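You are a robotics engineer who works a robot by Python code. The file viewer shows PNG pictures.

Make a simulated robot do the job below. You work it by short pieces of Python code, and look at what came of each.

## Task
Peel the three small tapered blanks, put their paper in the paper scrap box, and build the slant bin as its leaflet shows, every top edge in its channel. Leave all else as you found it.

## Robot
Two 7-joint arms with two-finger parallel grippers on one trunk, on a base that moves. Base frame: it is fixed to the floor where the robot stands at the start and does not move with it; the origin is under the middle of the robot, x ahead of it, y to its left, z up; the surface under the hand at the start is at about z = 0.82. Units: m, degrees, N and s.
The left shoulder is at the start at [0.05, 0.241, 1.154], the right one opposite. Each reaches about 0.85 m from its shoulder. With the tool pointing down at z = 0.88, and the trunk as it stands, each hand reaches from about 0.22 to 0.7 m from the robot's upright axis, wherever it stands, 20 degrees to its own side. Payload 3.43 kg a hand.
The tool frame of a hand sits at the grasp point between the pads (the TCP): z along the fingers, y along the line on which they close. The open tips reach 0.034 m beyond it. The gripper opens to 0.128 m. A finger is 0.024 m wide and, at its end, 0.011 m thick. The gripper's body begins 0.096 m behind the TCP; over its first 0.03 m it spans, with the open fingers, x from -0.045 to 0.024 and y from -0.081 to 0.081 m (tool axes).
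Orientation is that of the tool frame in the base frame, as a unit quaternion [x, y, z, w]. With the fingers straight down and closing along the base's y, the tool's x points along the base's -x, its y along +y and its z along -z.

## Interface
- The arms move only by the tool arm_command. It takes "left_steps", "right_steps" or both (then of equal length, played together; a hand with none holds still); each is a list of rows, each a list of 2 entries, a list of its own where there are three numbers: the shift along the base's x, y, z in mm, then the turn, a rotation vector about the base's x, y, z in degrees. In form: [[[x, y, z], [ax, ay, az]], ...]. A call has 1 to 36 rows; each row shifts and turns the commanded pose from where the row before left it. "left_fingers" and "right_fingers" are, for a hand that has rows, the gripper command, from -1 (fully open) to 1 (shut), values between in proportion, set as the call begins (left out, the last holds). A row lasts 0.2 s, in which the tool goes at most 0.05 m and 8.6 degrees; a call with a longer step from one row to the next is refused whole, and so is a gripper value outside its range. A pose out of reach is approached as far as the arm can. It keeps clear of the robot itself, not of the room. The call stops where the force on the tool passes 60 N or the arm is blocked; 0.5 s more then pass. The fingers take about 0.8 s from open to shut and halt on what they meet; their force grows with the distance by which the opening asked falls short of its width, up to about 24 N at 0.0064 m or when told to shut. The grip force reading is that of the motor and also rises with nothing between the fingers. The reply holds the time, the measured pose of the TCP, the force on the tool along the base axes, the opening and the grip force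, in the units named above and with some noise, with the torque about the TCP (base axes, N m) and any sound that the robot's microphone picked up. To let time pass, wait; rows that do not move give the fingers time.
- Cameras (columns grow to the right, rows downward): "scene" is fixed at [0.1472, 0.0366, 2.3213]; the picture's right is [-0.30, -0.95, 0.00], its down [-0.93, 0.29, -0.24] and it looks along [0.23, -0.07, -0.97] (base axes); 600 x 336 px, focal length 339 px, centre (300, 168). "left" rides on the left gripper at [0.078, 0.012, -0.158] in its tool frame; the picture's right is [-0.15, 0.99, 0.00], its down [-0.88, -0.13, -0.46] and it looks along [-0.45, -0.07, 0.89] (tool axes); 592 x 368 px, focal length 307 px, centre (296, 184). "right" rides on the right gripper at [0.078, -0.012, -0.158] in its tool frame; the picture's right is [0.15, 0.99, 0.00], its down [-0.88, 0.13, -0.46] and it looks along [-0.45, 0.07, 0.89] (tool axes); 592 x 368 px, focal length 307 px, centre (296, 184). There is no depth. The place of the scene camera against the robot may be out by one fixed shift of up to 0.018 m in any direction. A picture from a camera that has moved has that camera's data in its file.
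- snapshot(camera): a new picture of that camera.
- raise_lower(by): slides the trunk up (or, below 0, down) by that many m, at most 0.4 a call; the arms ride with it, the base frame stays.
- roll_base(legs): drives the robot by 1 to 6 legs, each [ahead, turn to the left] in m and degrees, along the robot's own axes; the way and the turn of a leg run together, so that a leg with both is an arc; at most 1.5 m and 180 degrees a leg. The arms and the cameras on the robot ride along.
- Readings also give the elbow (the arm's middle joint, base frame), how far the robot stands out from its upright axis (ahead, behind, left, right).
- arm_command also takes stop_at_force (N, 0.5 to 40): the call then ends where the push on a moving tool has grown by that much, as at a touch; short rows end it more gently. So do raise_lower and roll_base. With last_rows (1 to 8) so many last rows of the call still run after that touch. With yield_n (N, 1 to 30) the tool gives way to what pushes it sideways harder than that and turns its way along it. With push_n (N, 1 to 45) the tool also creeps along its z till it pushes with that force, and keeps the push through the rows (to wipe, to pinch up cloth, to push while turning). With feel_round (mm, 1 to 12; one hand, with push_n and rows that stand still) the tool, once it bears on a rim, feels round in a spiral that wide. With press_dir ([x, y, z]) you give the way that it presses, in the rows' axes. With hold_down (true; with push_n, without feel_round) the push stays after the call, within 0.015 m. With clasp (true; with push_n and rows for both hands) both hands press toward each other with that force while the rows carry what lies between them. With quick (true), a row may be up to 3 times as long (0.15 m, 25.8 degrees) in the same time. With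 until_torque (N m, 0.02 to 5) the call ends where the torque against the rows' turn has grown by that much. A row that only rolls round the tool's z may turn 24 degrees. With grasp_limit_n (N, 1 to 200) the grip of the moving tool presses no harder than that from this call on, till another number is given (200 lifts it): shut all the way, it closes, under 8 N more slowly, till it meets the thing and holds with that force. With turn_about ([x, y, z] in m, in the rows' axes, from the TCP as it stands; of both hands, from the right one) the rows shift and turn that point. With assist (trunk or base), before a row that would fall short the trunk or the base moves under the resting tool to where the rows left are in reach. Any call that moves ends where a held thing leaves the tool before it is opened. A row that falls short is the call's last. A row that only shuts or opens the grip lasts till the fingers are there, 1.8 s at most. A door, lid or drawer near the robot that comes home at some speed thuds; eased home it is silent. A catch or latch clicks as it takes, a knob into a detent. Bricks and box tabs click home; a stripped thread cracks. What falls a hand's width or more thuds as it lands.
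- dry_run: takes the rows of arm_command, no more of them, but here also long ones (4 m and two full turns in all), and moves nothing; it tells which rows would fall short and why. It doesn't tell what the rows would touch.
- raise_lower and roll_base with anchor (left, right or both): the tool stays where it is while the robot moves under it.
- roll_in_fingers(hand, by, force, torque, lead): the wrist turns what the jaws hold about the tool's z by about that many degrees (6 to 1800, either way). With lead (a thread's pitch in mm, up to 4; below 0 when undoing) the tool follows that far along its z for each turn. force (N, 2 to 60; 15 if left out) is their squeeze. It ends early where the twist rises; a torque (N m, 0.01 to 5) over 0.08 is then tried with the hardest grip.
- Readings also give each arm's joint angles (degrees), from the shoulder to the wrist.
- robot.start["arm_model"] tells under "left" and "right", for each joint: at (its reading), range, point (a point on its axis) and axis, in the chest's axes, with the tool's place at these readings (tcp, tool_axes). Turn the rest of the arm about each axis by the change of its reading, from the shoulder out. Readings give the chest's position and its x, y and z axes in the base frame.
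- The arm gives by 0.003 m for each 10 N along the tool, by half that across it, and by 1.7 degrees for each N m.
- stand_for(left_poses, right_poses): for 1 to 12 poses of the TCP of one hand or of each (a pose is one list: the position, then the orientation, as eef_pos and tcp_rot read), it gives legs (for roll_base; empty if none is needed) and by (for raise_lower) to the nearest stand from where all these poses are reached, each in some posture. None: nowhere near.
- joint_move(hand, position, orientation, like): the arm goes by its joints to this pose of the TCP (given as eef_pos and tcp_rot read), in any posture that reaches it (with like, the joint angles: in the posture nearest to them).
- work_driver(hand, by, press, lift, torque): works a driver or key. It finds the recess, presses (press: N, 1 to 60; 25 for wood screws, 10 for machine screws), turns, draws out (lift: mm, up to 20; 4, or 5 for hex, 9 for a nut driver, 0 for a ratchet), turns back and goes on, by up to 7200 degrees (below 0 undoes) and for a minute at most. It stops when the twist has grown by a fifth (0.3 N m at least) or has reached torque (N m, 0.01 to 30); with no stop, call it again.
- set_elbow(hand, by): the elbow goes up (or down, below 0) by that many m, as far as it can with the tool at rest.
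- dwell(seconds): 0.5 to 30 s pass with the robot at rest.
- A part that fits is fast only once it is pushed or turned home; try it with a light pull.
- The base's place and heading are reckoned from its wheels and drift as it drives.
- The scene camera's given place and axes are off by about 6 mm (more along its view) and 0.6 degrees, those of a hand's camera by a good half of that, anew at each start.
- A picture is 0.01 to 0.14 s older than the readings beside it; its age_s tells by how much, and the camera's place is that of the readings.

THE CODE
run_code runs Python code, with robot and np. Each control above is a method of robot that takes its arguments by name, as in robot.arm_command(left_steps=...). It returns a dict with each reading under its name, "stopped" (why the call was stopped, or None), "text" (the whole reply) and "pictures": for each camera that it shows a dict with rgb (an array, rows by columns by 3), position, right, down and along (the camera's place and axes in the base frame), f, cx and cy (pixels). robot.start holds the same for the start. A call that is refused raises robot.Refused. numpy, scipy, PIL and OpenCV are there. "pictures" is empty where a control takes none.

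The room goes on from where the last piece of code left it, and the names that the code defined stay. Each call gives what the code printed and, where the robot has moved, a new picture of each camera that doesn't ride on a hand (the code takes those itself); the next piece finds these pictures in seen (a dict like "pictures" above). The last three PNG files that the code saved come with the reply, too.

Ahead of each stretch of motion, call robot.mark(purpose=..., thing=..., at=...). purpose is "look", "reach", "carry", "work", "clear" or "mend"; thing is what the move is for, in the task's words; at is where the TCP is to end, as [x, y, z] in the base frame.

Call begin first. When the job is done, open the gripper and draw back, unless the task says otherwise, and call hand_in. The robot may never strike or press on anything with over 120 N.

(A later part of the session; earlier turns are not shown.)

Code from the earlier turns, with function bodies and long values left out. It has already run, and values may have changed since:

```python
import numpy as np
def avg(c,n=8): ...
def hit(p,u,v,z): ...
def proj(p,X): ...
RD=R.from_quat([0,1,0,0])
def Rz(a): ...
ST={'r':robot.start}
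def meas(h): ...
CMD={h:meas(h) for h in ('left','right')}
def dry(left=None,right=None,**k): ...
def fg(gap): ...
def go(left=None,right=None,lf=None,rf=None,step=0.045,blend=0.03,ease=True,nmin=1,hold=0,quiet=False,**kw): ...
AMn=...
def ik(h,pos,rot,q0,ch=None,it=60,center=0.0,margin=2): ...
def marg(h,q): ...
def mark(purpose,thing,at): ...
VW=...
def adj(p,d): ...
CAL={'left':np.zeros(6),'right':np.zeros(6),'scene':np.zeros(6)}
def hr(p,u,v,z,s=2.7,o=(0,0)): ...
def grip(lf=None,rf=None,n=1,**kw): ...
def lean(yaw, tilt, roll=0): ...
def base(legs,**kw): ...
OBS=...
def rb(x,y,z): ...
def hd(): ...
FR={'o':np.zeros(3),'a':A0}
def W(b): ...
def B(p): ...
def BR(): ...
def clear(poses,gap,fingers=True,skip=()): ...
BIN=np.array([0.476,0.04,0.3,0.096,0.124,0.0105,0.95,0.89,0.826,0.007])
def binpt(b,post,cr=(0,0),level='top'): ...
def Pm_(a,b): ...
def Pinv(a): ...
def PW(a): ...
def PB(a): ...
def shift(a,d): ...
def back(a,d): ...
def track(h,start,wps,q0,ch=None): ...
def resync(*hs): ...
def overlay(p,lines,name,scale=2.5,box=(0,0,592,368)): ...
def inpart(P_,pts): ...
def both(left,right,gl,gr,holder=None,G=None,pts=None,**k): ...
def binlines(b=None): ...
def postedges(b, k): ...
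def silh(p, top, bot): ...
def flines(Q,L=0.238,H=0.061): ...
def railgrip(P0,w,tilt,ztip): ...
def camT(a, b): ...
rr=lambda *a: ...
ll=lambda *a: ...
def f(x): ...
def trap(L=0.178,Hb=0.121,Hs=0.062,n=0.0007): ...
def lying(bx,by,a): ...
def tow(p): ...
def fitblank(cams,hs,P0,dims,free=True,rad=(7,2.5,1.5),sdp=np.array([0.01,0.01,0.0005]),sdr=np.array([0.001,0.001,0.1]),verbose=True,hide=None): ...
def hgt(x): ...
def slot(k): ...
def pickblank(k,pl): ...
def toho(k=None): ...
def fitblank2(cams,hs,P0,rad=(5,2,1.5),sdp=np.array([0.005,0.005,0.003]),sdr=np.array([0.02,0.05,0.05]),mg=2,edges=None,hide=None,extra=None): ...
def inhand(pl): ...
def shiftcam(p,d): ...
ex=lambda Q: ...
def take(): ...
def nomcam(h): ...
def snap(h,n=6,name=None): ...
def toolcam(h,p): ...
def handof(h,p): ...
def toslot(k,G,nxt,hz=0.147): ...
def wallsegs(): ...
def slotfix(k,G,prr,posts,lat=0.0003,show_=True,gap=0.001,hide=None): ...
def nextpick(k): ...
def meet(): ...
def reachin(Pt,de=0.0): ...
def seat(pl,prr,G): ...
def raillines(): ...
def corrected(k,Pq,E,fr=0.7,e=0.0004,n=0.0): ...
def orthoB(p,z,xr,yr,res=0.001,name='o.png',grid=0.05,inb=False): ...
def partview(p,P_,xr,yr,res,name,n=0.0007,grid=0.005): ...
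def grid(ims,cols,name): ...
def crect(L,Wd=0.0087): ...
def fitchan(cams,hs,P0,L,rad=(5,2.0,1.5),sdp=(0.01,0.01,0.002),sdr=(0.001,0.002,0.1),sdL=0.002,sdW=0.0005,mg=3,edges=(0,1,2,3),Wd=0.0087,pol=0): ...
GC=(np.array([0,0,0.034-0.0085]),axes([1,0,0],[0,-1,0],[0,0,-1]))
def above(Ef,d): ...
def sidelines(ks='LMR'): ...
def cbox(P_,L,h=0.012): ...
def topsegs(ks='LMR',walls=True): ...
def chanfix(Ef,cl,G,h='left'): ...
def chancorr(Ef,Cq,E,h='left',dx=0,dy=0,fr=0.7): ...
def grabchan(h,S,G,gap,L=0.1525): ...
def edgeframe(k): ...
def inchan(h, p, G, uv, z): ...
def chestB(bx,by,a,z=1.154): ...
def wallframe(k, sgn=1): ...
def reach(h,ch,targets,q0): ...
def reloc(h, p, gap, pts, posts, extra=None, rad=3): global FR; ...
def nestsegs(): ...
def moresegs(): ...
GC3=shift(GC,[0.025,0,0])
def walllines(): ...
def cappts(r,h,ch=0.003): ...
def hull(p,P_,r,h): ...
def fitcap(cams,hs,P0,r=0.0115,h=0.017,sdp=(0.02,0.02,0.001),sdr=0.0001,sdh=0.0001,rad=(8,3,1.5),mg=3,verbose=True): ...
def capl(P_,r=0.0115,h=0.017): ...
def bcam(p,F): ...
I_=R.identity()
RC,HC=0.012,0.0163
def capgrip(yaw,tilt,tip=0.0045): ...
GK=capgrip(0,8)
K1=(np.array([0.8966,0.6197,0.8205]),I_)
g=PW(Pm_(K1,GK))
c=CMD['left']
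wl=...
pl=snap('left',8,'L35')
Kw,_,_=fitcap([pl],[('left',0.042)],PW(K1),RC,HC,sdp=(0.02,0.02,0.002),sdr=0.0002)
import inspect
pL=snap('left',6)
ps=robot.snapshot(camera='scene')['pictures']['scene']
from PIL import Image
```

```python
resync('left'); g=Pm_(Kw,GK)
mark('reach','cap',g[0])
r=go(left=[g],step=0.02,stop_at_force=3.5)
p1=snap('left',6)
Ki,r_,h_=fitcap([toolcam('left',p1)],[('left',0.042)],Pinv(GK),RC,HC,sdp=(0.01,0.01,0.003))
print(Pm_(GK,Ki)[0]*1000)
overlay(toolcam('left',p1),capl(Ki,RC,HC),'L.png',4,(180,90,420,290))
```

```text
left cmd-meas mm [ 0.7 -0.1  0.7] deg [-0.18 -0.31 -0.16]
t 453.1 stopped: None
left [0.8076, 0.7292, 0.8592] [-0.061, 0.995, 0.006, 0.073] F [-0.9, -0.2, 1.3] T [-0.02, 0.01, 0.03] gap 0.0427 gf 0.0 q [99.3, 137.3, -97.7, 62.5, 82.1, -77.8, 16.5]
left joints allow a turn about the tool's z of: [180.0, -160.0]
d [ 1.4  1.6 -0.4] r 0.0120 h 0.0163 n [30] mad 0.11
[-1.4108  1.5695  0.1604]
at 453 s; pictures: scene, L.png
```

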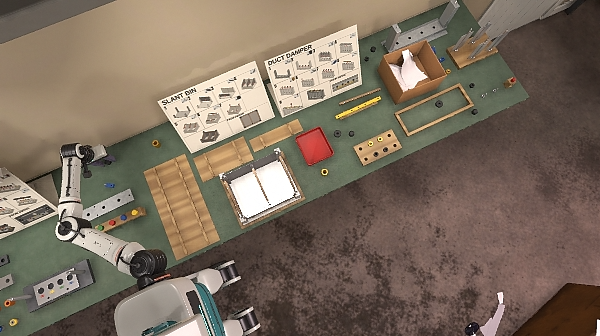

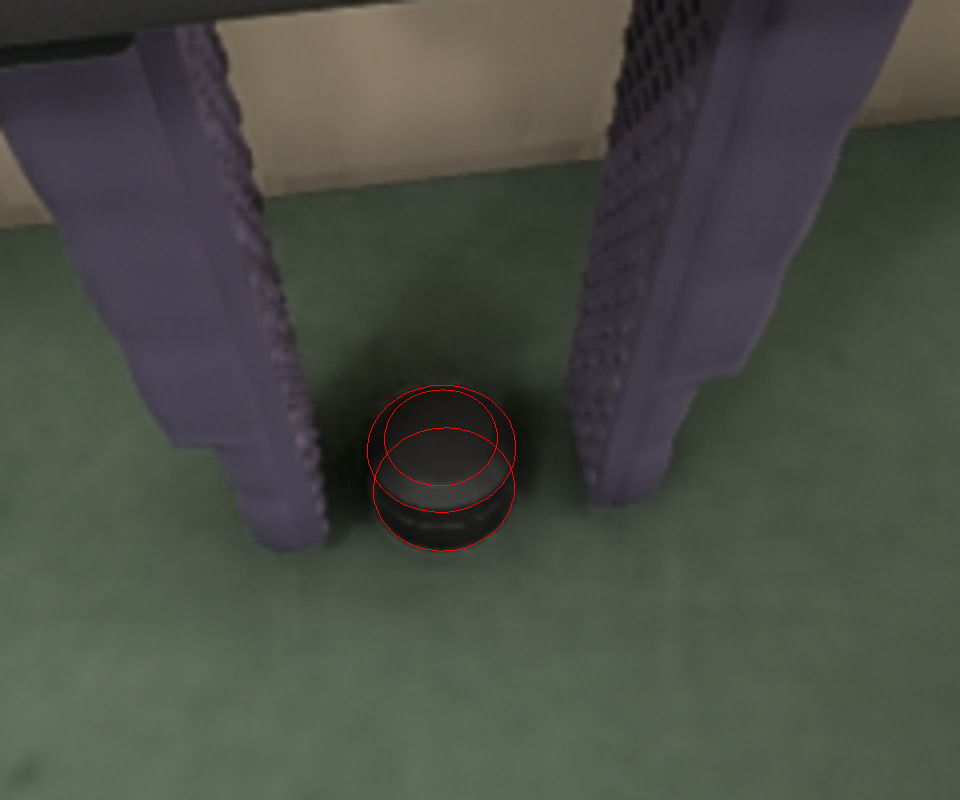

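```python
r=grip(lf=1,n=1)
p2=snap('left',6)
Ki1,r_,h_=fitcap([toolcam('left',p2)],[('left',r['left_finger_gap'])],Pinv(GK),RC,HC,sdp=(0.01,0.01,0.001),mg=2)
print(Pm_(GK,Ki1)[0]*1000)
overlay(toolcam('left',p2),capl(Ki1,RC,HC),'L.png',4,(180,90,420,290))
q0=ST['r']['left_joint angles']
wl=[(W([0.86,0.61,0.95]),CMD['left'][1]),(W([0.78,0.43,1.02]),BR()*lean(-30,5)),(W([0.60,0.25,1.05]),BR()*lean(-65,0)),(rb(0.33,0.36,1.04),Rz(hd())*RD)]
print(B(wl[-1][0]))
track('left',CMD['left'],wl,q0)
both(wl,None,0.024,0.03)
dry(left=wl)
```

```text
t 453.9 stopped: None
left [0.8075, 0.729, 0.8593] [-0.061, 0.995, 0.005, 0.073] F [-0.7, 0.8, 0.4] T [0.02, -0.02, -0.02] gap 0.0235 gf 24.1 q [99.3, 137.3, -97.7, 62.5, 82.1, -77.8, 16.5]
left joints allow a turn about the tool's z of: [180.0, -160.0]
d [1.2 0.1 0.1] r 0.0120 h 0.0163 n [25] mad 0.11
[-1.1353  0.0689 -0.2499]
[0.4582 0.194  1.04  ]
left err 0.0000 margin 4 [ 85. 143. -85.  80.  91. -86.  23.] end [ -1. 115.  13. 123. 117. -86.  35.] elbow [0.62 0.45 1.29]
18 hands [0.996, 0.988, 0.974, 0.951, 0.928, 0.908, 0.89, 0.868, 0.84, 0.81, 0.775, 0.741, 0.709, 0.673, 0.633, 0.595, 0.566, 0.55]
left {'bench': 0.024} right {}
18 every row is in reach
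at 454 s; pictures: scene, L.png
```

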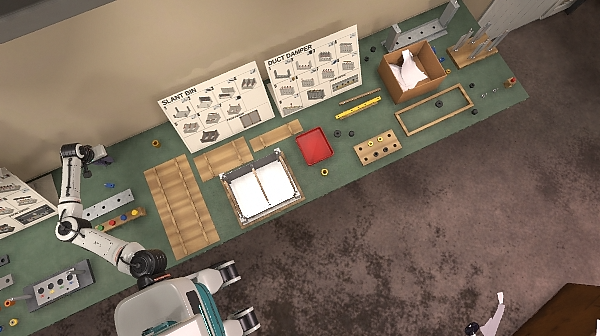

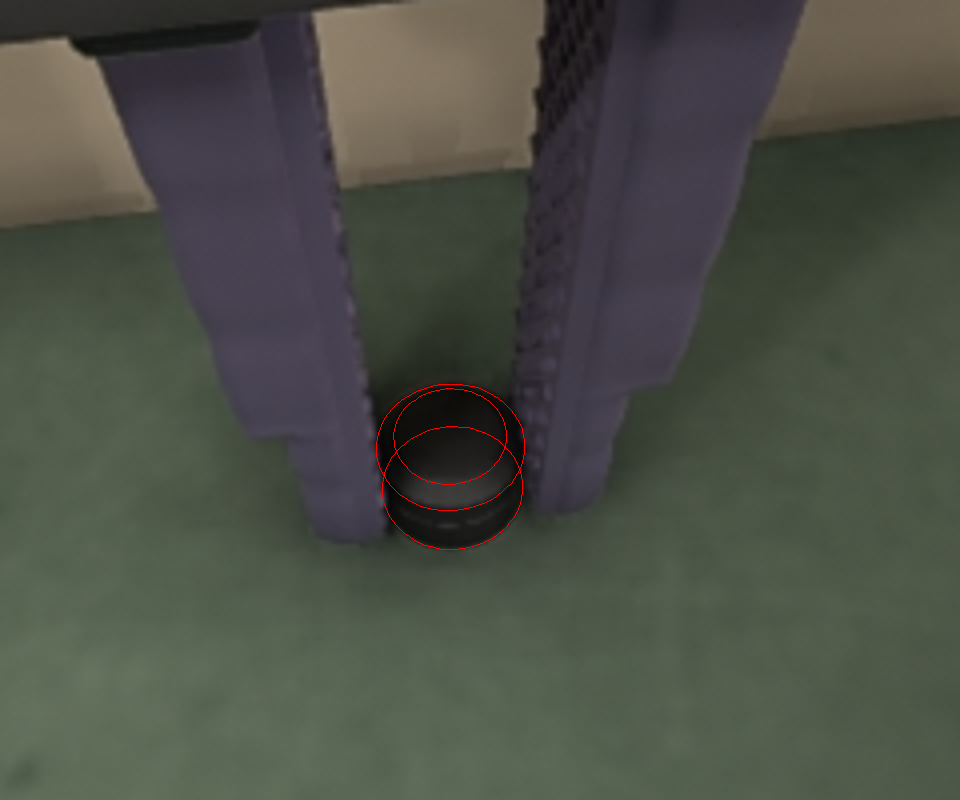

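```python
sc=adj(avg('scene',16),CAL['scene'])
im=Image.fromarray(sc['rgb']).crop((340,0,530,150)).resize((190*7,150*7),Image.BICUBIC); im.save('S.png')
def FR0(f,*a,**k):
    global FR
    old=FR; FR={'o':np.zeros(3),'a':old['a']}
    try: return f(*a,**k)
    finally: FR=old
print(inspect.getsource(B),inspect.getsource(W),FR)
for k,(h,p) in VW.items():
    if h!='scene':
        c=adj(p,CAL[h]); uv=proj(c,W([0.86,-0.76,0.83])); 
        d=(W([0.86,-0.76,0.83])-c['position'])@c['along']
        if d>0 and 0<np.ravel(uv)[0]<592 and 0<np.ravel(uv)[1]<368: print(k,np.round(uv),B(c['position']).round(2))
```

```text
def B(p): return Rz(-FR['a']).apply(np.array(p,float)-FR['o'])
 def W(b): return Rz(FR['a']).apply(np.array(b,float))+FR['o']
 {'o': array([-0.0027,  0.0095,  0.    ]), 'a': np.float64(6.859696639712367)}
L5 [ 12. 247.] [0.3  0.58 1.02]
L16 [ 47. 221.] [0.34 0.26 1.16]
at 454 s; pictures: S.png
```

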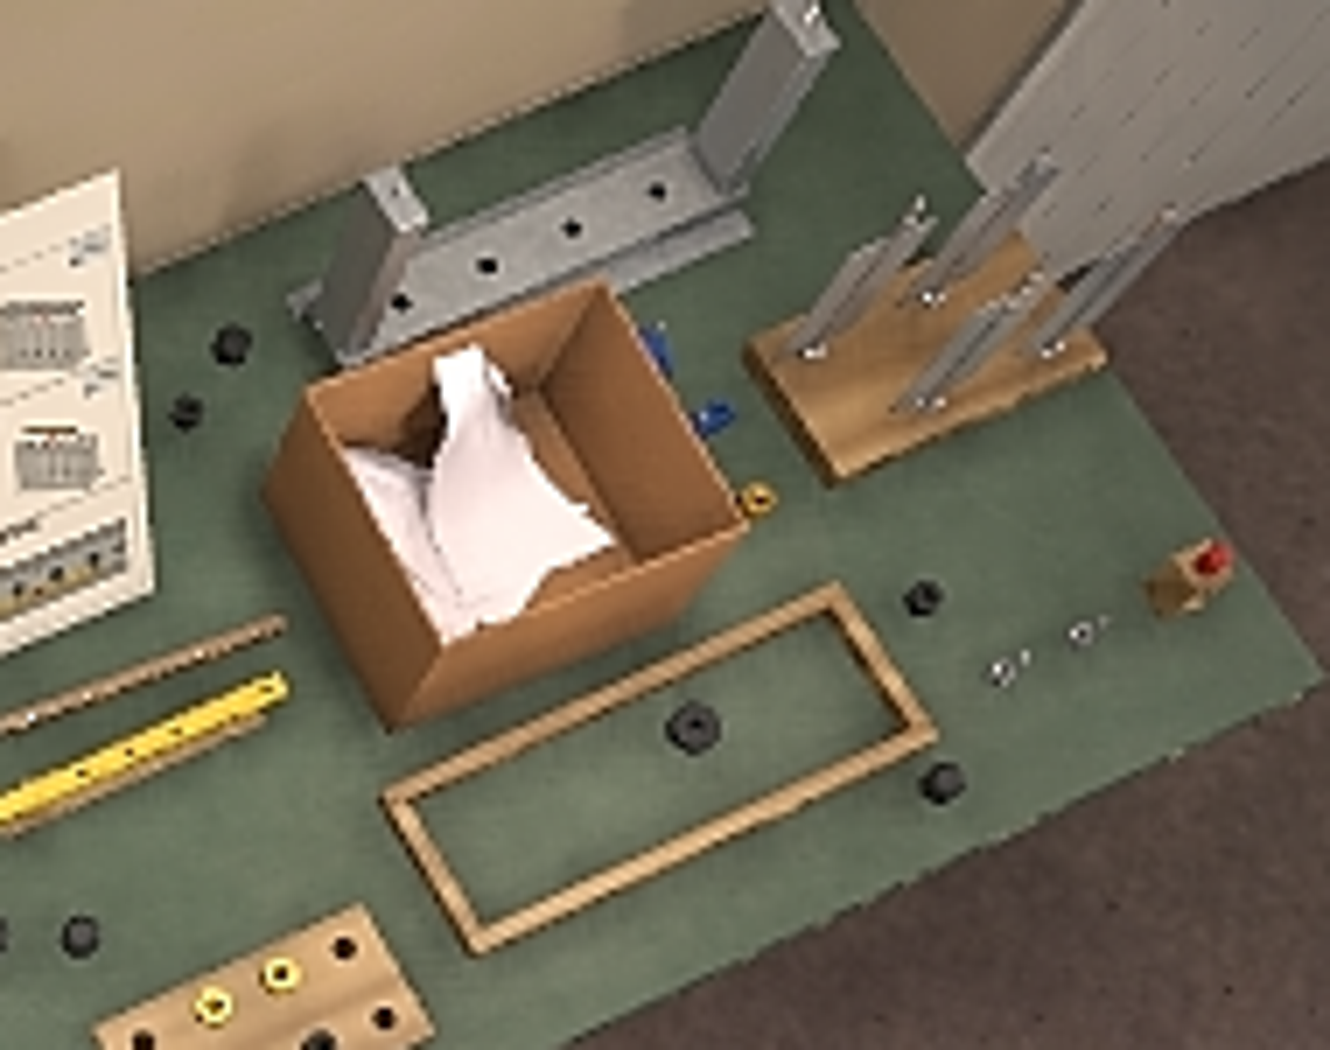

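```python
def sh(u,v,z): return hit(sc,340+u/7,v/7,z)
for nm,u,v,z in [('cap4',232,345,0.828),('ring',186,412,0.828),('cap3',942,783,0.828),('cap2',80,937,0.828),('long2end',285,622,0.834)]:
    print(nm,sh(u,v,z),B(sh(u,v,z)))
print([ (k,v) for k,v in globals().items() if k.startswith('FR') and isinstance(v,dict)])
def height(ub,vb,ut,vt,z0=0.82):
    b=sh(ub,vb,z0); zs=np.arange(0.83,1.1,0.001); d=[np.linalg.norm(sh(ut,vt,z)[:2]-b[:2]) for z in zs]; i=np.argmin(d); return B(b).round(3),B(sh(ut,vt,zs[i])).round(3),round(d[i],4)
print('box far-left',height(261,493,306,388)); print('box near-left',height(395,730,444,645)); print('box near-right',height(690,610,745,520))
print('post near',height(350,365,405,235)); print('post far',height(312,310,365,172))
print('post2',height(735,195,820,58))
for z in (0.96,0.98,1.0): print(z,[B(sh(u,v,z)).round(3) for u,v in ((365,172),(395,163),(430,222),(402,235))])
print('leaflet corner',[B(sh(118,172,z)).round(3) for z in (0.93,0.95,0.97)],B(sh(152,590,0.825)))
```

```text
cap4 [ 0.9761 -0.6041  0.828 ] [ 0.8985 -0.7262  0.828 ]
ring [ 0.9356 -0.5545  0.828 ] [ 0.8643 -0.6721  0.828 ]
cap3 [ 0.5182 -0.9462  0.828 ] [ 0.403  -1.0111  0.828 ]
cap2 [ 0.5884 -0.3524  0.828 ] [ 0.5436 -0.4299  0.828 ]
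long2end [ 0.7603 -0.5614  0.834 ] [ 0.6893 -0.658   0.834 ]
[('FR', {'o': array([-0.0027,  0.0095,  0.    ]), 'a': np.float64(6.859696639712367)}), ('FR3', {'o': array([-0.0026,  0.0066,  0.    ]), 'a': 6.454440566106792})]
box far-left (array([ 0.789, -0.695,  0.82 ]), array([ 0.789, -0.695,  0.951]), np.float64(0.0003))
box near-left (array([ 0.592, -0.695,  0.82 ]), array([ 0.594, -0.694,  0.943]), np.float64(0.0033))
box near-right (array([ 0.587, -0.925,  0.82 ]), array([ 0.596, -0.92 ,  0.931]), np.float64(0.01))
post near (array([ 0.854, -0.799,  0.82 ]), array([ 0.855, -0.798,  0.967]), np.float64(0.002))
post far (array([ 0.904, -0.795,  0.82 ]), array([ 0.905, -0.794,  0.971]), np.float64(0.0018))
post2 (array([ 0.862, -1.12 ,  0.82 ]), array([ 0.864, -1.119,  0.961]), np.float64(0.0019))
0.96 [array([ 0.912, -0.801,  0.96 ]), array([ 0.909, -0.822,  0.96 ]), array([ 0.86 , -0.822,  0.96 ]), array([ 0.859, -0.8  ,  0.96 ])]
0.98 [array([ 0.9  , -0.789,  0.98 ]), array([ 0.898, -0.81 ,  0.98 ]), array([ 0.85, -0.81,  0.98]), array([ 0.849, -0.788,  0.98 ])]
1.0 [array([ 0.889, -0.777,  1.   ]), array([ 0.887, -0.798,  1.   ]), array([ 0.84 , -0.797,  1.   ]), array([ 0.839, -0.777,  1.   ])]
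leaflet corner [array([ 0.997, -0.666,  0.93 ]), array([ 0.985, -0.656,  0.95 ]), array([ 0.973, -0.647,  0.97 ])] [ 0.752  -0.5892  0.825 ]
at 454 s; pictures: none, as the robot has not moved
```

```python
print(GC3[0],GC3[1].as_matrix().round(2),GC[0]); print(AMn['right']['rg'].tolist(),AMn['left']['rg'].tolist())
print(ST['r']['right_joint angles'])
L2=(np.array([0.681,-0.566,0.834]),Rz(87))
EB=wallframe('B')
print(EB[0],EB[1].as_rotvec(degrees=True))
def capat(x,y,z,yaw,tilt,tip=0.006):
    g=capgrip(yaw,tilt,tip); return (np.array([x,y,z])+g[0],g[1])
PT={k:np.mean([binpt(BIN,k,c,'top') for c in [(0,0)]],0) for k in ('BL','BR','FL','FR')} if 0 else None
```

```text
[0.025  0.     0.0255] [[ 1.  0.  0.]
 [ 0. -1.  0.]
 [ 0.  0. -1.]] [0.     0.     0.0255]
[[-66.0, 170.0], [-23.0, 147.0], [-147.0, 147.0], [2.0, 144.0], [-164.0, 164.0], [-115.0, 115.0], [-172.0, 172.0]] [[-66.0, 170.0], [-23.0, 147.0], [-147.0, 147.0], [2.0, 144.0], [-164.0, 164.0], [-115.0, 115.0], [-172.0, 172.0]]
[109.1, 88.3, -116.4, 104.1, -30.6, 71.7, -87.8]
[0.5698 0.0364 0.947 ] [ 0.      0.     89.6805]
at 454 s; pictures: none, as the robot has not moved
```

```python
PT={k:binpt(BIN,k) for k in ('BL','BR','FL','FR')}
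def bestik(h,P_,ch,seeds):
    best=(9,-99,None)
    for s in seeds:
        q,e,pts=ik(h,*PW(P_),s,ch,80,center=0.5)
        sc_=(round(e,3) if e>0.0015 else 0,-marg(h,q))
        if best[2] is None or sc_<(best[0],-best[1]): best=(sc_[0],marg(h,q),q)
    return best
sR=[[30,90,-40,90,-90,80,0],[80,120,-80,70,-80,75,-60],[0,70,0,70,-110,80,-100]]
sL=[[30,90,-40,90,90,-80,0],[0,115,13,123,117,-86,35]]
def az(ch,h,X):
    s=ch
    return None
def evalstand(by,a,bx=0.098,verbose=True):
    ch=chestB(bx,by,a); sr=np.array([bx,by,0])+Rz(a).apply([0.05,-0.241,0]); sl=np.array([bx,by,0])+Rz(a).apply([0.05,0.241,0])
    A=lambda X,s:np.degrees(np.arctan2(X[1]-s[1],X[0]-s[0]))
    T=[('long2','right',Pm_(L2,GC3)),('wall','right',Pm_(above(EB,0.03),GC3)),
       ('cap4','right',capat(0.882,-0.746,0.82,-45,18)),('cap3','right',capat(0.386,-1.019,0.82,-85,10)),('cap2','right',capat(0.533,-0.443,0.82,10,0)),
       ('FL18','right',capat(*PT['FL'],A(PT['FL'],sr),18)),('BR18','right',capat(*PT['BR'],A(PT['BR'],sr),18)),('FR10','right',capat(*PT['FR'],A(PT['FR'],sr),10)),('BR0','right',capat(*PT['BR'],A(PT['BR'],sr),0)),('FR0','right',capat(*PT['FR'],A(PT['FR'],sr),0)),
       ('BL8','left',capat(*PT['BL'],A(PT['BL'],sl),8)),('FL8','left',capat(*PT['FL'],A(PT['FL'],sl),8))]
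    o=[]
    for nm,h,P_ in T:
        e,m,q=bestik(h,P_,ch,sR if h=='right' else sL); o.append('%s %s'%(nm,('m%.0f'%m) if e==0 else 'X%.0f'%(e*1000)))
    print(by,a,' '.join(o))
import time; t0=time.time()
for by in (-0.28,-0.33):
    for a in (20,30,40,50): evalstand(by,a)
print(time.time()-t0)
```

```text
-0.28 20 long2 m31 wall X48 cap4 X20 cap3 m23 cap2 m18 FL18 X98 BR18 m32 FR10 X25 BR0 m22 FR0 m22 BL8 m19 FL8 m22
-0.28 30 long2 m35 wall X4 cap4 m17 cap3 m12 cap2 m11 FL18 m2 BR18 m29 FR10 X6 BR0 m22 FR0 m29 BL8 m20 FL8 m21
-0.28 40 long2 m41 wall m19 cap4 m33 cap3 m2 cap2 m4 FL18 m17 BR18 m29 FR10 X18 BR0 m21 FR0 m28 BL8 m19 FL8 m23
-0.28 50 long2 m25 wall m20 cap4 m29 cap3 m2 cap2 X5 FL18 m31 BR18 m20 FR10 X4 BR0 m19 FR0 X22 BL8 X52 FL8 m24
-0.33 20 long2 m30 wall X88 cap4 X6 cap3 m19 cap2 m21 FL18 X143 BR18 m31 FR10 m20 BR0 m15 FR0 m13 BL8 m17 FL8 m25
-0.33 30 long2 m32 wall X40 cap4 m35 cap3 m9 cap2 m12 FL18 X65 BR18 m31 FR10 m31 BR0 m21 FR0 m25 BL8 m18 FL8 m20
-0.33 40 long2 m38 wall X5 cap4 m44 cap3 m2 cap2 m5 FL18 m6 BR18 m28 FR10 m28 BR0 m21 FR0 m28 BL8 X18 FL8 m22
-0.33 50 long2 m30 wall m18 cap4 m42 cap3 m2 cap2 X9 FL18 m22 BR18 m27 FR10 X29 BR0 m20 FR0 m27 BL8 X44 FL8 m23
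20.640719652175903
at 454 s; pictures: none, as the robot has not moved
```

```python
pR=snap('right',4)
Image.fromarray(pR['rgb']).resize((1480,920),Image.BICUBIC).save('R.png')
print(B(pR['position']),BR().inv().apply(pR['along']))
for by,a in ((-0.26,33),(-0.27,36),(-0.27,22)): evalstand(by,a)
```

```text
[-0.2884  0.159   1.1418] [ 0.5368 -0.0786 -0.8401]
-0.26 33 long2 m43 wall m17 cap4 m12 cap3 m11 cap2 m8 FL18 m11 BR18 m27 FR10 m2 BR0 m22 FR0 m29 BL8 m20 FL8 m22
-0.27 36 long2 m43 wall m19 cap4 m25 cap3 m6 cap2 m7 FL18 m13 BR18 m27 FR10 X6 BR0 m21 FR0 m28 BL8 m20 FL8 m22
-0.27 22 long2 m31 wall X31 cap4 X17 cap3 m22 cap2 m16 FL18 X66 BR18 m31 FR10 X17 BR0 m22 FR0 m25 BL8 m19 FL8 m19
at 454 s; pictures: R.png
```

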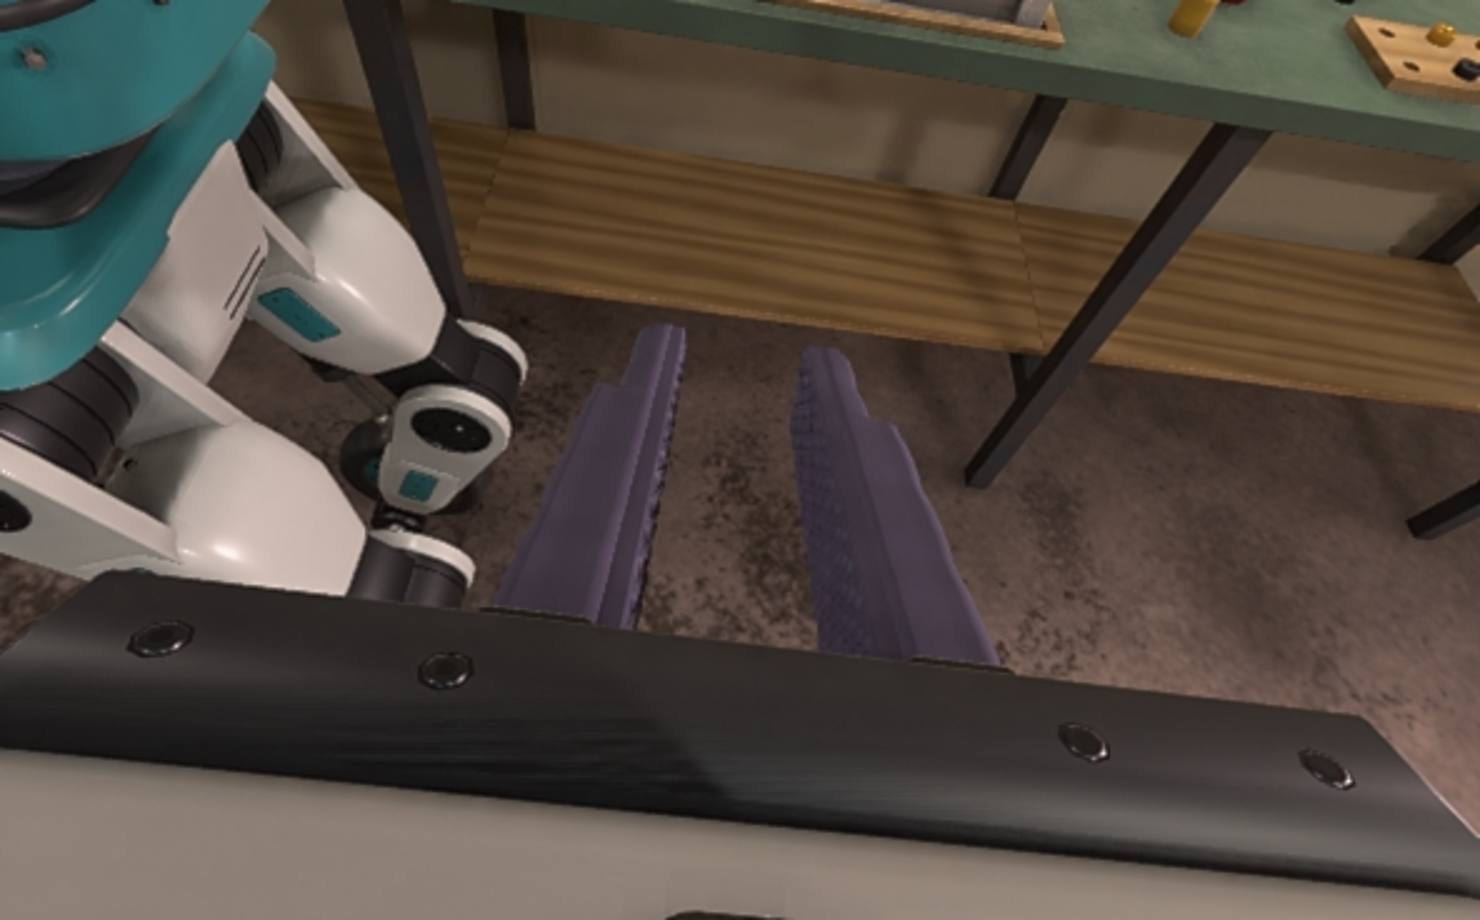

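```python
def hp(u,v,z): return B(hit(pR,u/2.5,v/2.5,z))
print('leg foot',hp(966,482,0),hp(988,488,0),'top',hp(1215,122,0.78),hp(1245,127,0.78),hp(1270,130,0.78))
print('leg3 foot',hp(1408,522,0),hp(1425,538,0))
print('leg1',hp(470,310,0))
print('shelf',hp(1040,355,0.15),hp(1040,355,0.2),'rear foot',hp(1020,395,0))
def tri(cs,uvs):
    A=np.zeros((3,3)); b=np.zeros(3)
    for c,(u,v) in zip(cs,uvs):
        d=c['along']+c['right']*(u-c['cx'])/c['f']+c['down']*(v-c['cy'])/c['f']; d/=np.linalg.norm(d); M=np.eye(3)-np.outer(d,d); A+=M; b+=M@c['position']
    return np.linalg.solve(A,b)
def torb(X):
    x,y,H=ST['r']['robot x, y, heading']; return Rz(-H).apply(np.array(X)-[x,y,0])
Image.fromarray(sc['rgb']).crop((100,230,290,336)).resize((190*7,106*7),Image.BICUBIC).save('S.png')
print('left knee outer',torb(tri([pR,sc],[(515/2.5,345/2.5),(700/3,785/3)])))
print('left knee inner',torb(tri([pR,sc],[(500/2.5,410/2.5),(720/3,832/3)])))
print('right knee inner',torb(tri([pR,sc],[(465/2.5,555/2.5),(758/3,925/3)])))
for z in (0.3,0.4,0.5,0.6): print(z,torb(hit(sc,700/3,785/3,z)),torb(hit(sc,779/3,978/3,z)))
```

```text
leg foot [ 0.4489 -0.3623  0.    ] [ 0.4414 -0.4028  0.    ] top [ 0.3539 -0.2797  0.78  ] [ 0.3534 -0.308   0.78  ] [ 0.3548 -0.3323  0.78  ]
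leg3 foot [ 0.4722 -1.2442  0.    ] [ 0.4403 -1.265   0.    ]
leg1 [0.7092 0.5852 0.    ]
shelf [ 0.64   -0.4626  0.15  ] [ 0.5932 -0.4313  0.2   ] rear foot [ 0.6675 -0.4968  0.    ]
left knee outer [0.1752 0.1555 0.4733]
left knee inner [0.1781 0.0681 0.4734]
right knee inner [ 0.1829 -0.098   0.4782]
0.3 [0.1448 0.1652 0.3   ] [ 0.1521 -0.2125  0.3   ]
0.4 [0.1631 0.1597 0.4   ] [ 0.1701 -0.1993  0.4   ]
0.5 [0.1814 0.1542 0.5   ] [ 0.188  -0.1861  0.5   ]
0.6 [0.1998 0.1487 0.6   ] [ 0.206  -0.1729  0.6   ]
at 454 s; pictures: S.png
```

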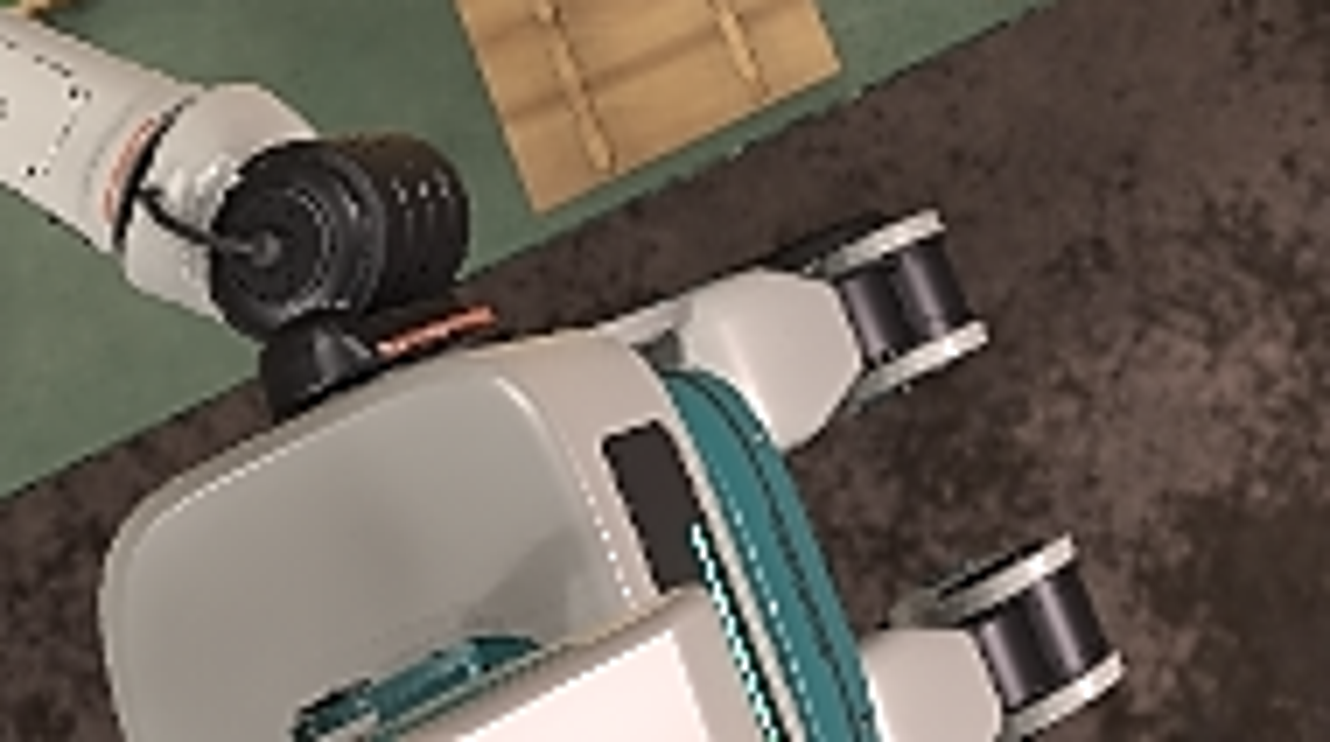

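```python
for k in ('leaflet','leaflet2','leaf3'): OBS.pop(k,None)
for i in range(8):
    x0=0.735+i*0.024; z1=0.825+(i+1)*0.032
    OBS['lf%d'%i]=((x0,-0.61,0.82),(0.965,0.275,z1)); OBS['lg%d'%i]=((x0,0.857,0.82),(0.965,1.3,z1))
OBS['box']=((0.572,-0.945,0.82),(0.777,-0.708,0.955)); OBS['dpost']=((0.835,-0.84,0.82),(0.892,-0.812,0.975))
OBS['ybar']=((0.62,-0.66,0.82),(0.645,-0.42,0.85))
SD=(0.098,-0.265,34.0)
def atstand(P_,S=SD):
    # a bench pose at stand S -> the same robot-relative pose now, in the world
    rel=Rz(-S[2]).apply(P_[0]-[S[0],S[1],0]); return (rb(*rel),Rz(hd()-S[2])*P_[1])
Lv=(np.array([0.30,0.20,1.07]),lean(10,0)); Rv=(np.array([0.675,-0.53,1.06]),Pm_(L2,GC3)[1])
wl=[(W([0.87,0.612,0.94]),CMD['left'][1]),(W([0.79,0.45,1.02]),BR()*lean(-30,5)),(W([0.60,0.26,1.06]),BR()*lean(-70,0)),atstand(Lv)]
wr=[atstand(Rv)]
print(B(wl[-1][0]),B(wr[-1][0]))
track('left',CMD['left'],wl,ST['r']['left_joint angles']); qR=track('right',CMD['right'],wr,ST['r']['right_joint angles'])
both(wl,wr,0.024,0.03); dry(left=wl,right=wr)
print(B(hit(sc,1700/3,850/3,0.75)))
```

```text
[0.3707 0.0966 1.07  ] [-0.4441  0.1947  1.06  ]
left err 0.0000 margin 5 [ 85. 142. -85.  78.  91. -86.  21.] end [-33. 134.  42. 105. 125. -82.  16.] elbow [0.55 0.34 1.34]
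right err 0.0001 margin 2 [ 76.  93. -51.  98. -82. 113. -47.] end [ 50.  94. -27.  98. -84. 113. -47.] elbow [-0.45  0.47  1.18]
20 hands [1.003, 1.007, 1.001, 0.989, 0.979, 0.972, 0.963, 0.948, 0.933, 0.91, 0.88, 0.849, 0.819, 0.787, 0.756, 0.724, 0.689, 0.657, 0.634, 0.622]
left {'bench': 0.025} right {}
20 every row is in reach
[-0.4495 -1.0085  0.75  ]
at 454 s; pictures: scene
```

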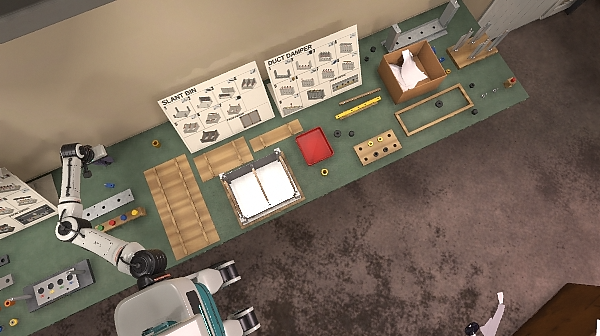

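```python
mark('carry','cap',wl[-1][0])
r=go(left=wl,right=wr)
print(B(rb(0,0,0)),hd()-FR['a'])
```

```text
t 461.1 stopped: None
left [0.3537, 0.1491, 1.0706] [0.804, 0.595, -0.002, 0.001] F [0.1, -0.1, -0.3] T [0.01, 0.02, -0.01] gap 0.0234 gf 24.3 q [-30.8, 135.7, 38.5, 105.4, 126.6, -78.8, 15.1]
right [-0.4662, 0.151, 1.0603] [0.966, -0.259, 0.0, 0.003] F [0.4, 0.1, -1.2] T [-0.05, -0.04, 0.01] gap 0.0303 gf 0.1 q [116.6, 92.4, -90.5, 98.6, -87.2, 115.7, -46.5]
left joints allow a turn about the tool's z of: [190.0, -160.0]
right joints allow a turn about the tool's z of: [210.0, -120.0]
[0.0986 0.5243 0.    ] -90.05969663971237
at 461 s; pictures: scene
```

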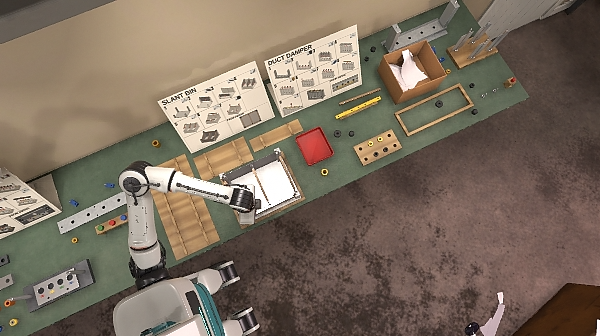

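```python
pL=snap('left',6,'L36')
overlay(pL,binlines(BIN) if 'binlines' in globals() else [],'L.png',2.5)
```

```text
at 461 s; pictures: L.png
```

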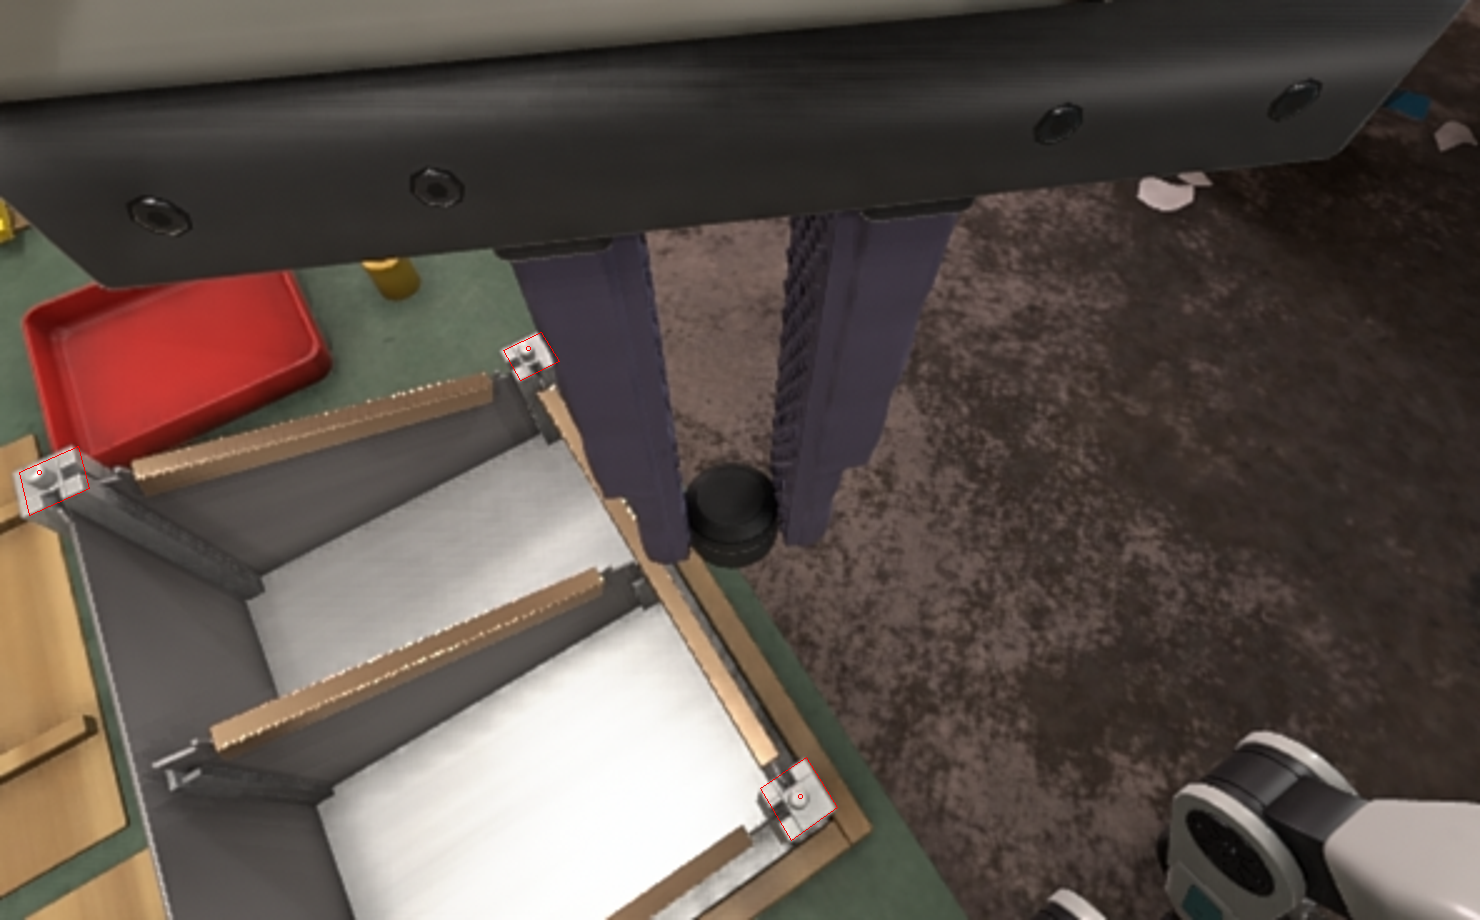

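```python
mark('reach','long channel',W(Rv[0]))
r=base([[0.789,0],[0,124.1]])
print(B(rb(0,0,0)),hd()-FR['a'])
pL=snap('left',6,'L37'); pR=snap('right',6,'R22')
overlay(pL,binlines(BIN),'L.png',2.5)
overlay(pR,[inpart(PW(L2),crect(0.2136))],'R.png',2.5)
```

```text
base [0.1216, -0.2514, 38.7] stands out [0.472, 0.28, 0.524, 0.602] chest [0.1202, -0.2502, 1.1641]
t 470.3 stopped: None
left [0.2786, 0.2302, 1.0701] [-0.132, 0.991, 0.001, 0.004] F [0.2, -0.3, 0.1] T [-0.03, -0.04, 0.0] gap 0.0234 gf 23.8 q [-31.0, 135.6, 38.3, 105.5, 126.3, -78.4, 15.1]
right [0.7141, -0.4673, 1.0603] [0.694, 0.72, 0.001, 0.002] F [1.0, 1.5, 0.1] T [-0.02, -0.01, 0.01] gap 0.0303 gf 0.0 q [116.1, 92.5, -90.5, 98.6, -87.3, 115.3, -46.6]
[ 0.0923 -0.2739  0.    ] 31.840303360287635
at 470 s; pictures: scene, L.png, R.png
```

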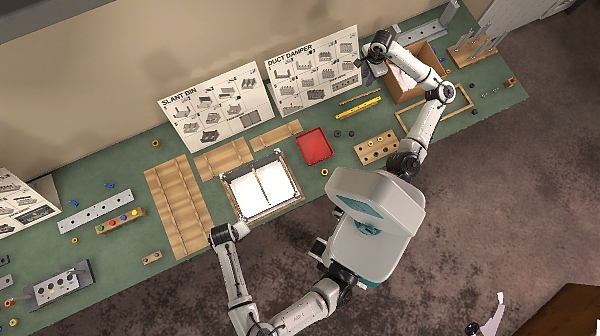

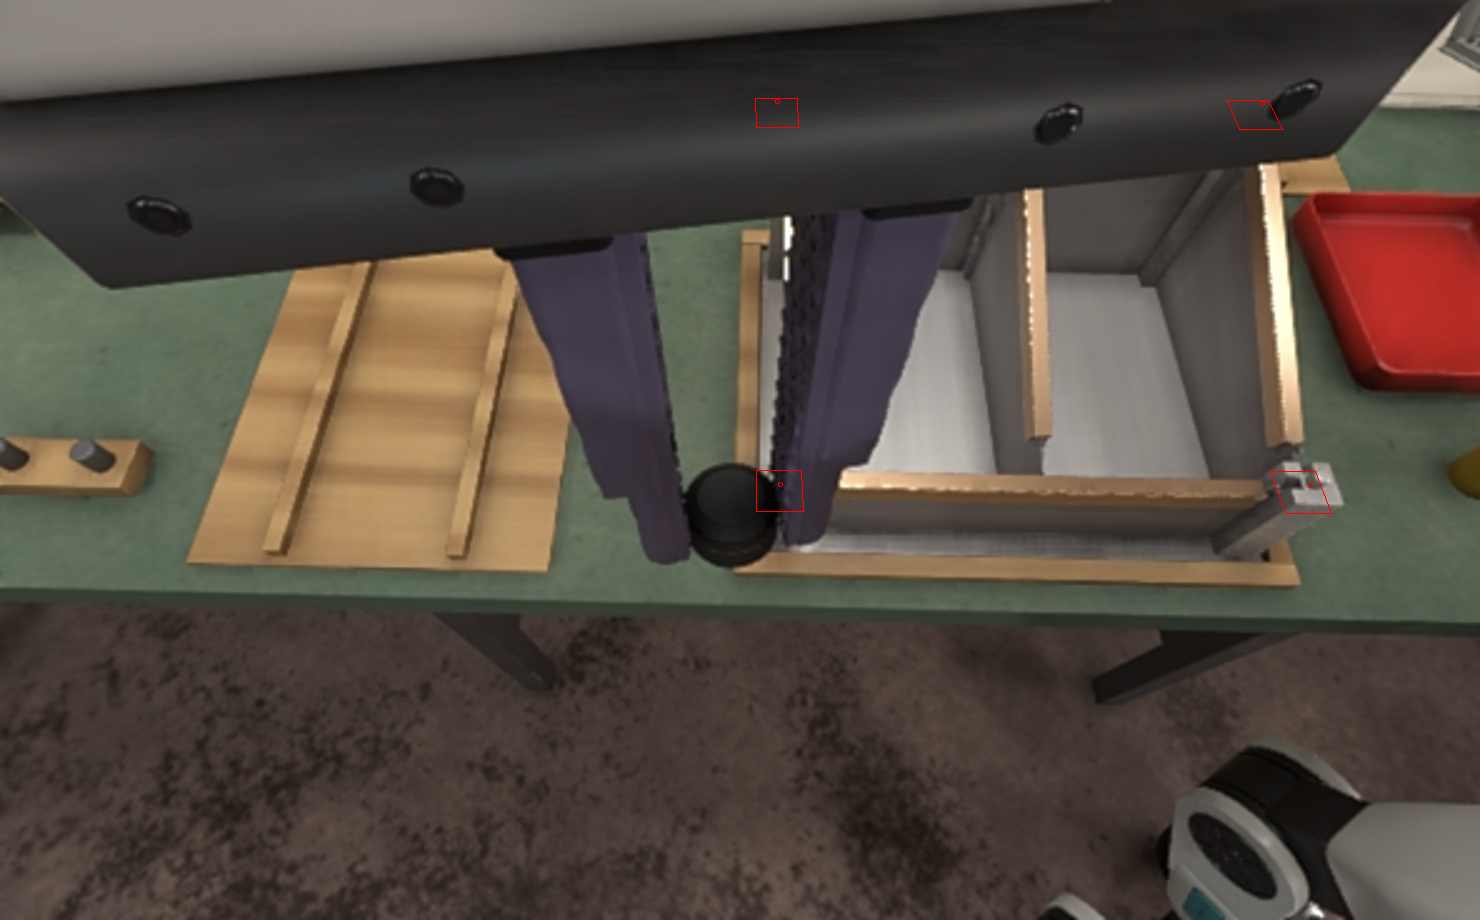

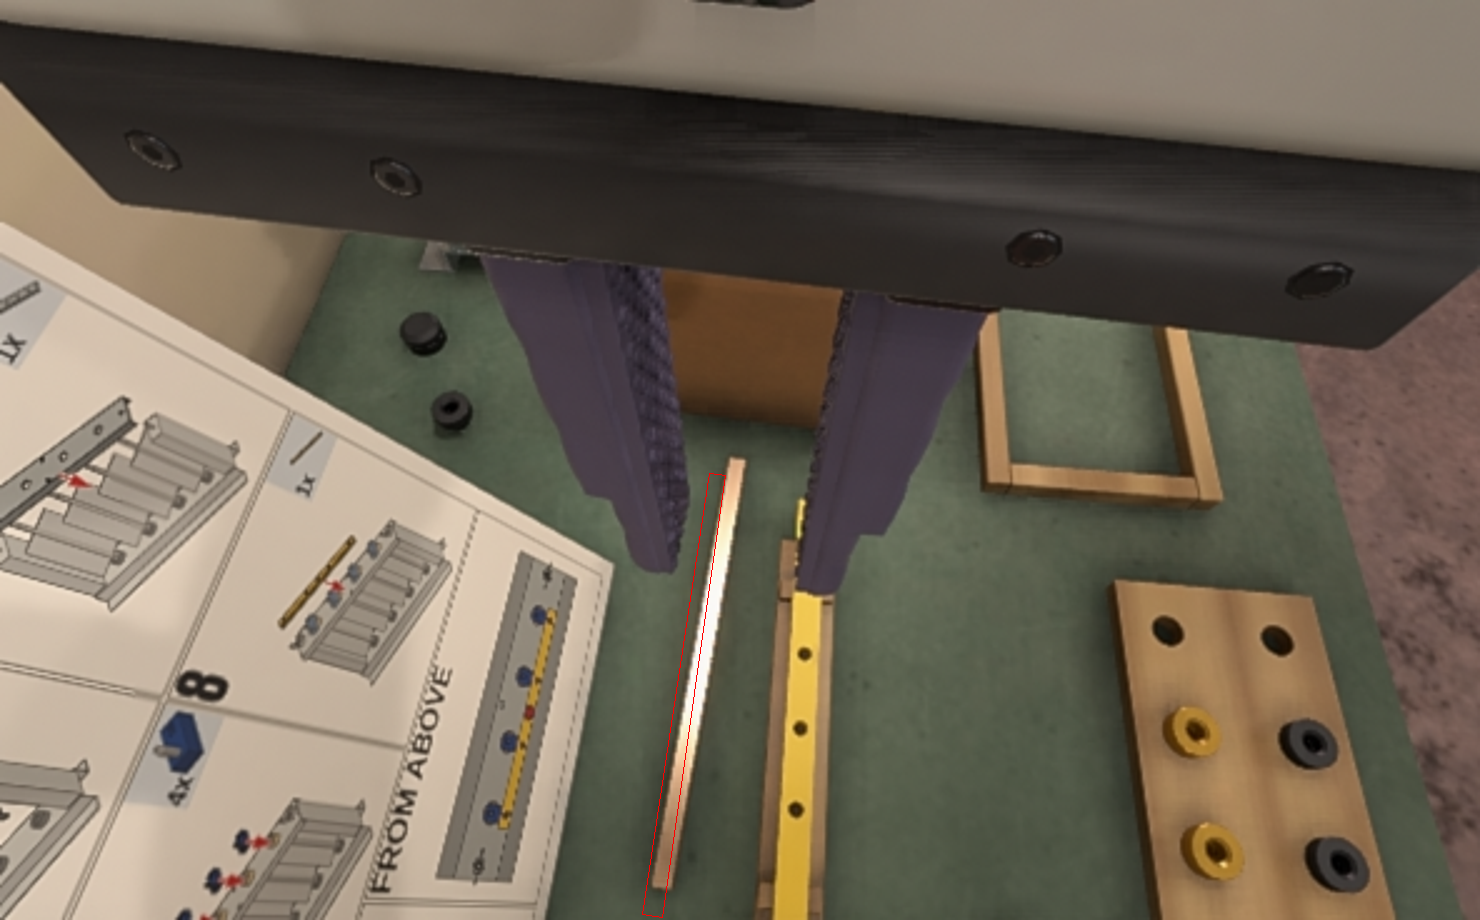

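```python
for A_,B_,n,t in nestsegs(): print(B(A_).round(4),B(B_).round(4),n,t)
```

```text
[0.5697 0.1364 0.825 ] [ 0.5686 -0.0636  0.825 ] 12 (0.02, 0.98)
at 470 s; pictures: none, as the robot has not moved
```

```python
def segsF():
    E=PW(wallframe('F')); C=inpart(shift(E,[0,0,0.001]) if 0 else E,crect(0.2136))
    return nestsegs()+[(C[0],C[1],14,(0.05,0.95)),(C[2],C[3],14,(0.05,0.95))]
reloc('left',pL,0.0235,[(binpt(BIN,'FR',(-1,-1)),1343,506),(binpt(BIN,'FR',(1,-1)),1327,463),(binpt(BIN,'BR',(-1,1),'bot'),1141,283),(binpt(BIN,'FR',(-1,1),'bot'),1226,557)],('FR',),nestsegs)
overlay(pL,binlines(BIN)+[np.array([a,b]) for a,b,_,_ in segsF()],'L.png',2.5)
a_,b_=hr(pR,737,459,0.834,2.5),hr(pR,662,887,0.834,2.5); print(a_,b_,np.linalg.norm(a_-b_))
S2=PW(((a_+b_)/2,Rz(np.degrees(np.arctan2(*(b_-a_)[1::-1])))))
S2,L_=fitchan([pR],[('right',0.03)],S2,0.2136,pol=1,sdp=(0.01,0.01,0.003),sdL=0.0003); print(PB(S2)[0],PB(S2)[1].as_rotvec(degrees=True))
overlay(pR,[inpart(S2,crect(0.2136))],'R.png',2.5)
print('cap4',hr(pR,423,333,0.828,2.5),'ring',hr(pR,452,412,0.828,2.5),'box',hr(pR,690,413,0.82,2.5),'wall',hr(pR,345,240,0.82,2.5),hr(pR,287,372,0.82,2.5),'leaflet',hr(pR,613,565,0.823,2.5))
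```

```text
coarse [ 7.6462 -6.7792] -0.43701643823415326 [-2.1  0.9 -2.2 -0.1  0.6 -2.3  4.5  1. ]
cam shift mm [ 1.1 -3.8 -2. ] rot [-0.07  0.11  0.02] n 33 mad px 0.23
FR {'o': array([0.0021, 0.0083, 0.    ]), 'a': np.float64(6.385266808988489)} base in bench [ 0.0899 -0.2714  0.    ] 32.31473319101151
[ 0.6663 -0.6758  0.834 ] [ 0.6831 -0.463   0.834 ] 0.213516143016885
d [0.3 0.1 0.6] [-0.    0.   -0.19] L 0.2136 W 0.0090 [(0, 24, -0.0, 0.1), (1, 3, -0.0, 0.0), (2, 24, -0.0, 0.1), (3, 3, 0.0, 0.0)]
[ 0.6746 -0.569   0.8346] [-0.0018  0.0019 85.2757]
cap4 [ 0.8694 -0.7534  0.828 ] ring [ 0.837  -0.6979  0.828 ] box [ 0.6975 -0.7123  0.82  ] wall [ 0.9481 -0.8327  0.82  ] [ 0.9502 -0.7235  0.82  ] leaflet [ 0.7288 -0.6121  0.823 ]
at 470 s; pictures: L.png, R.png
```

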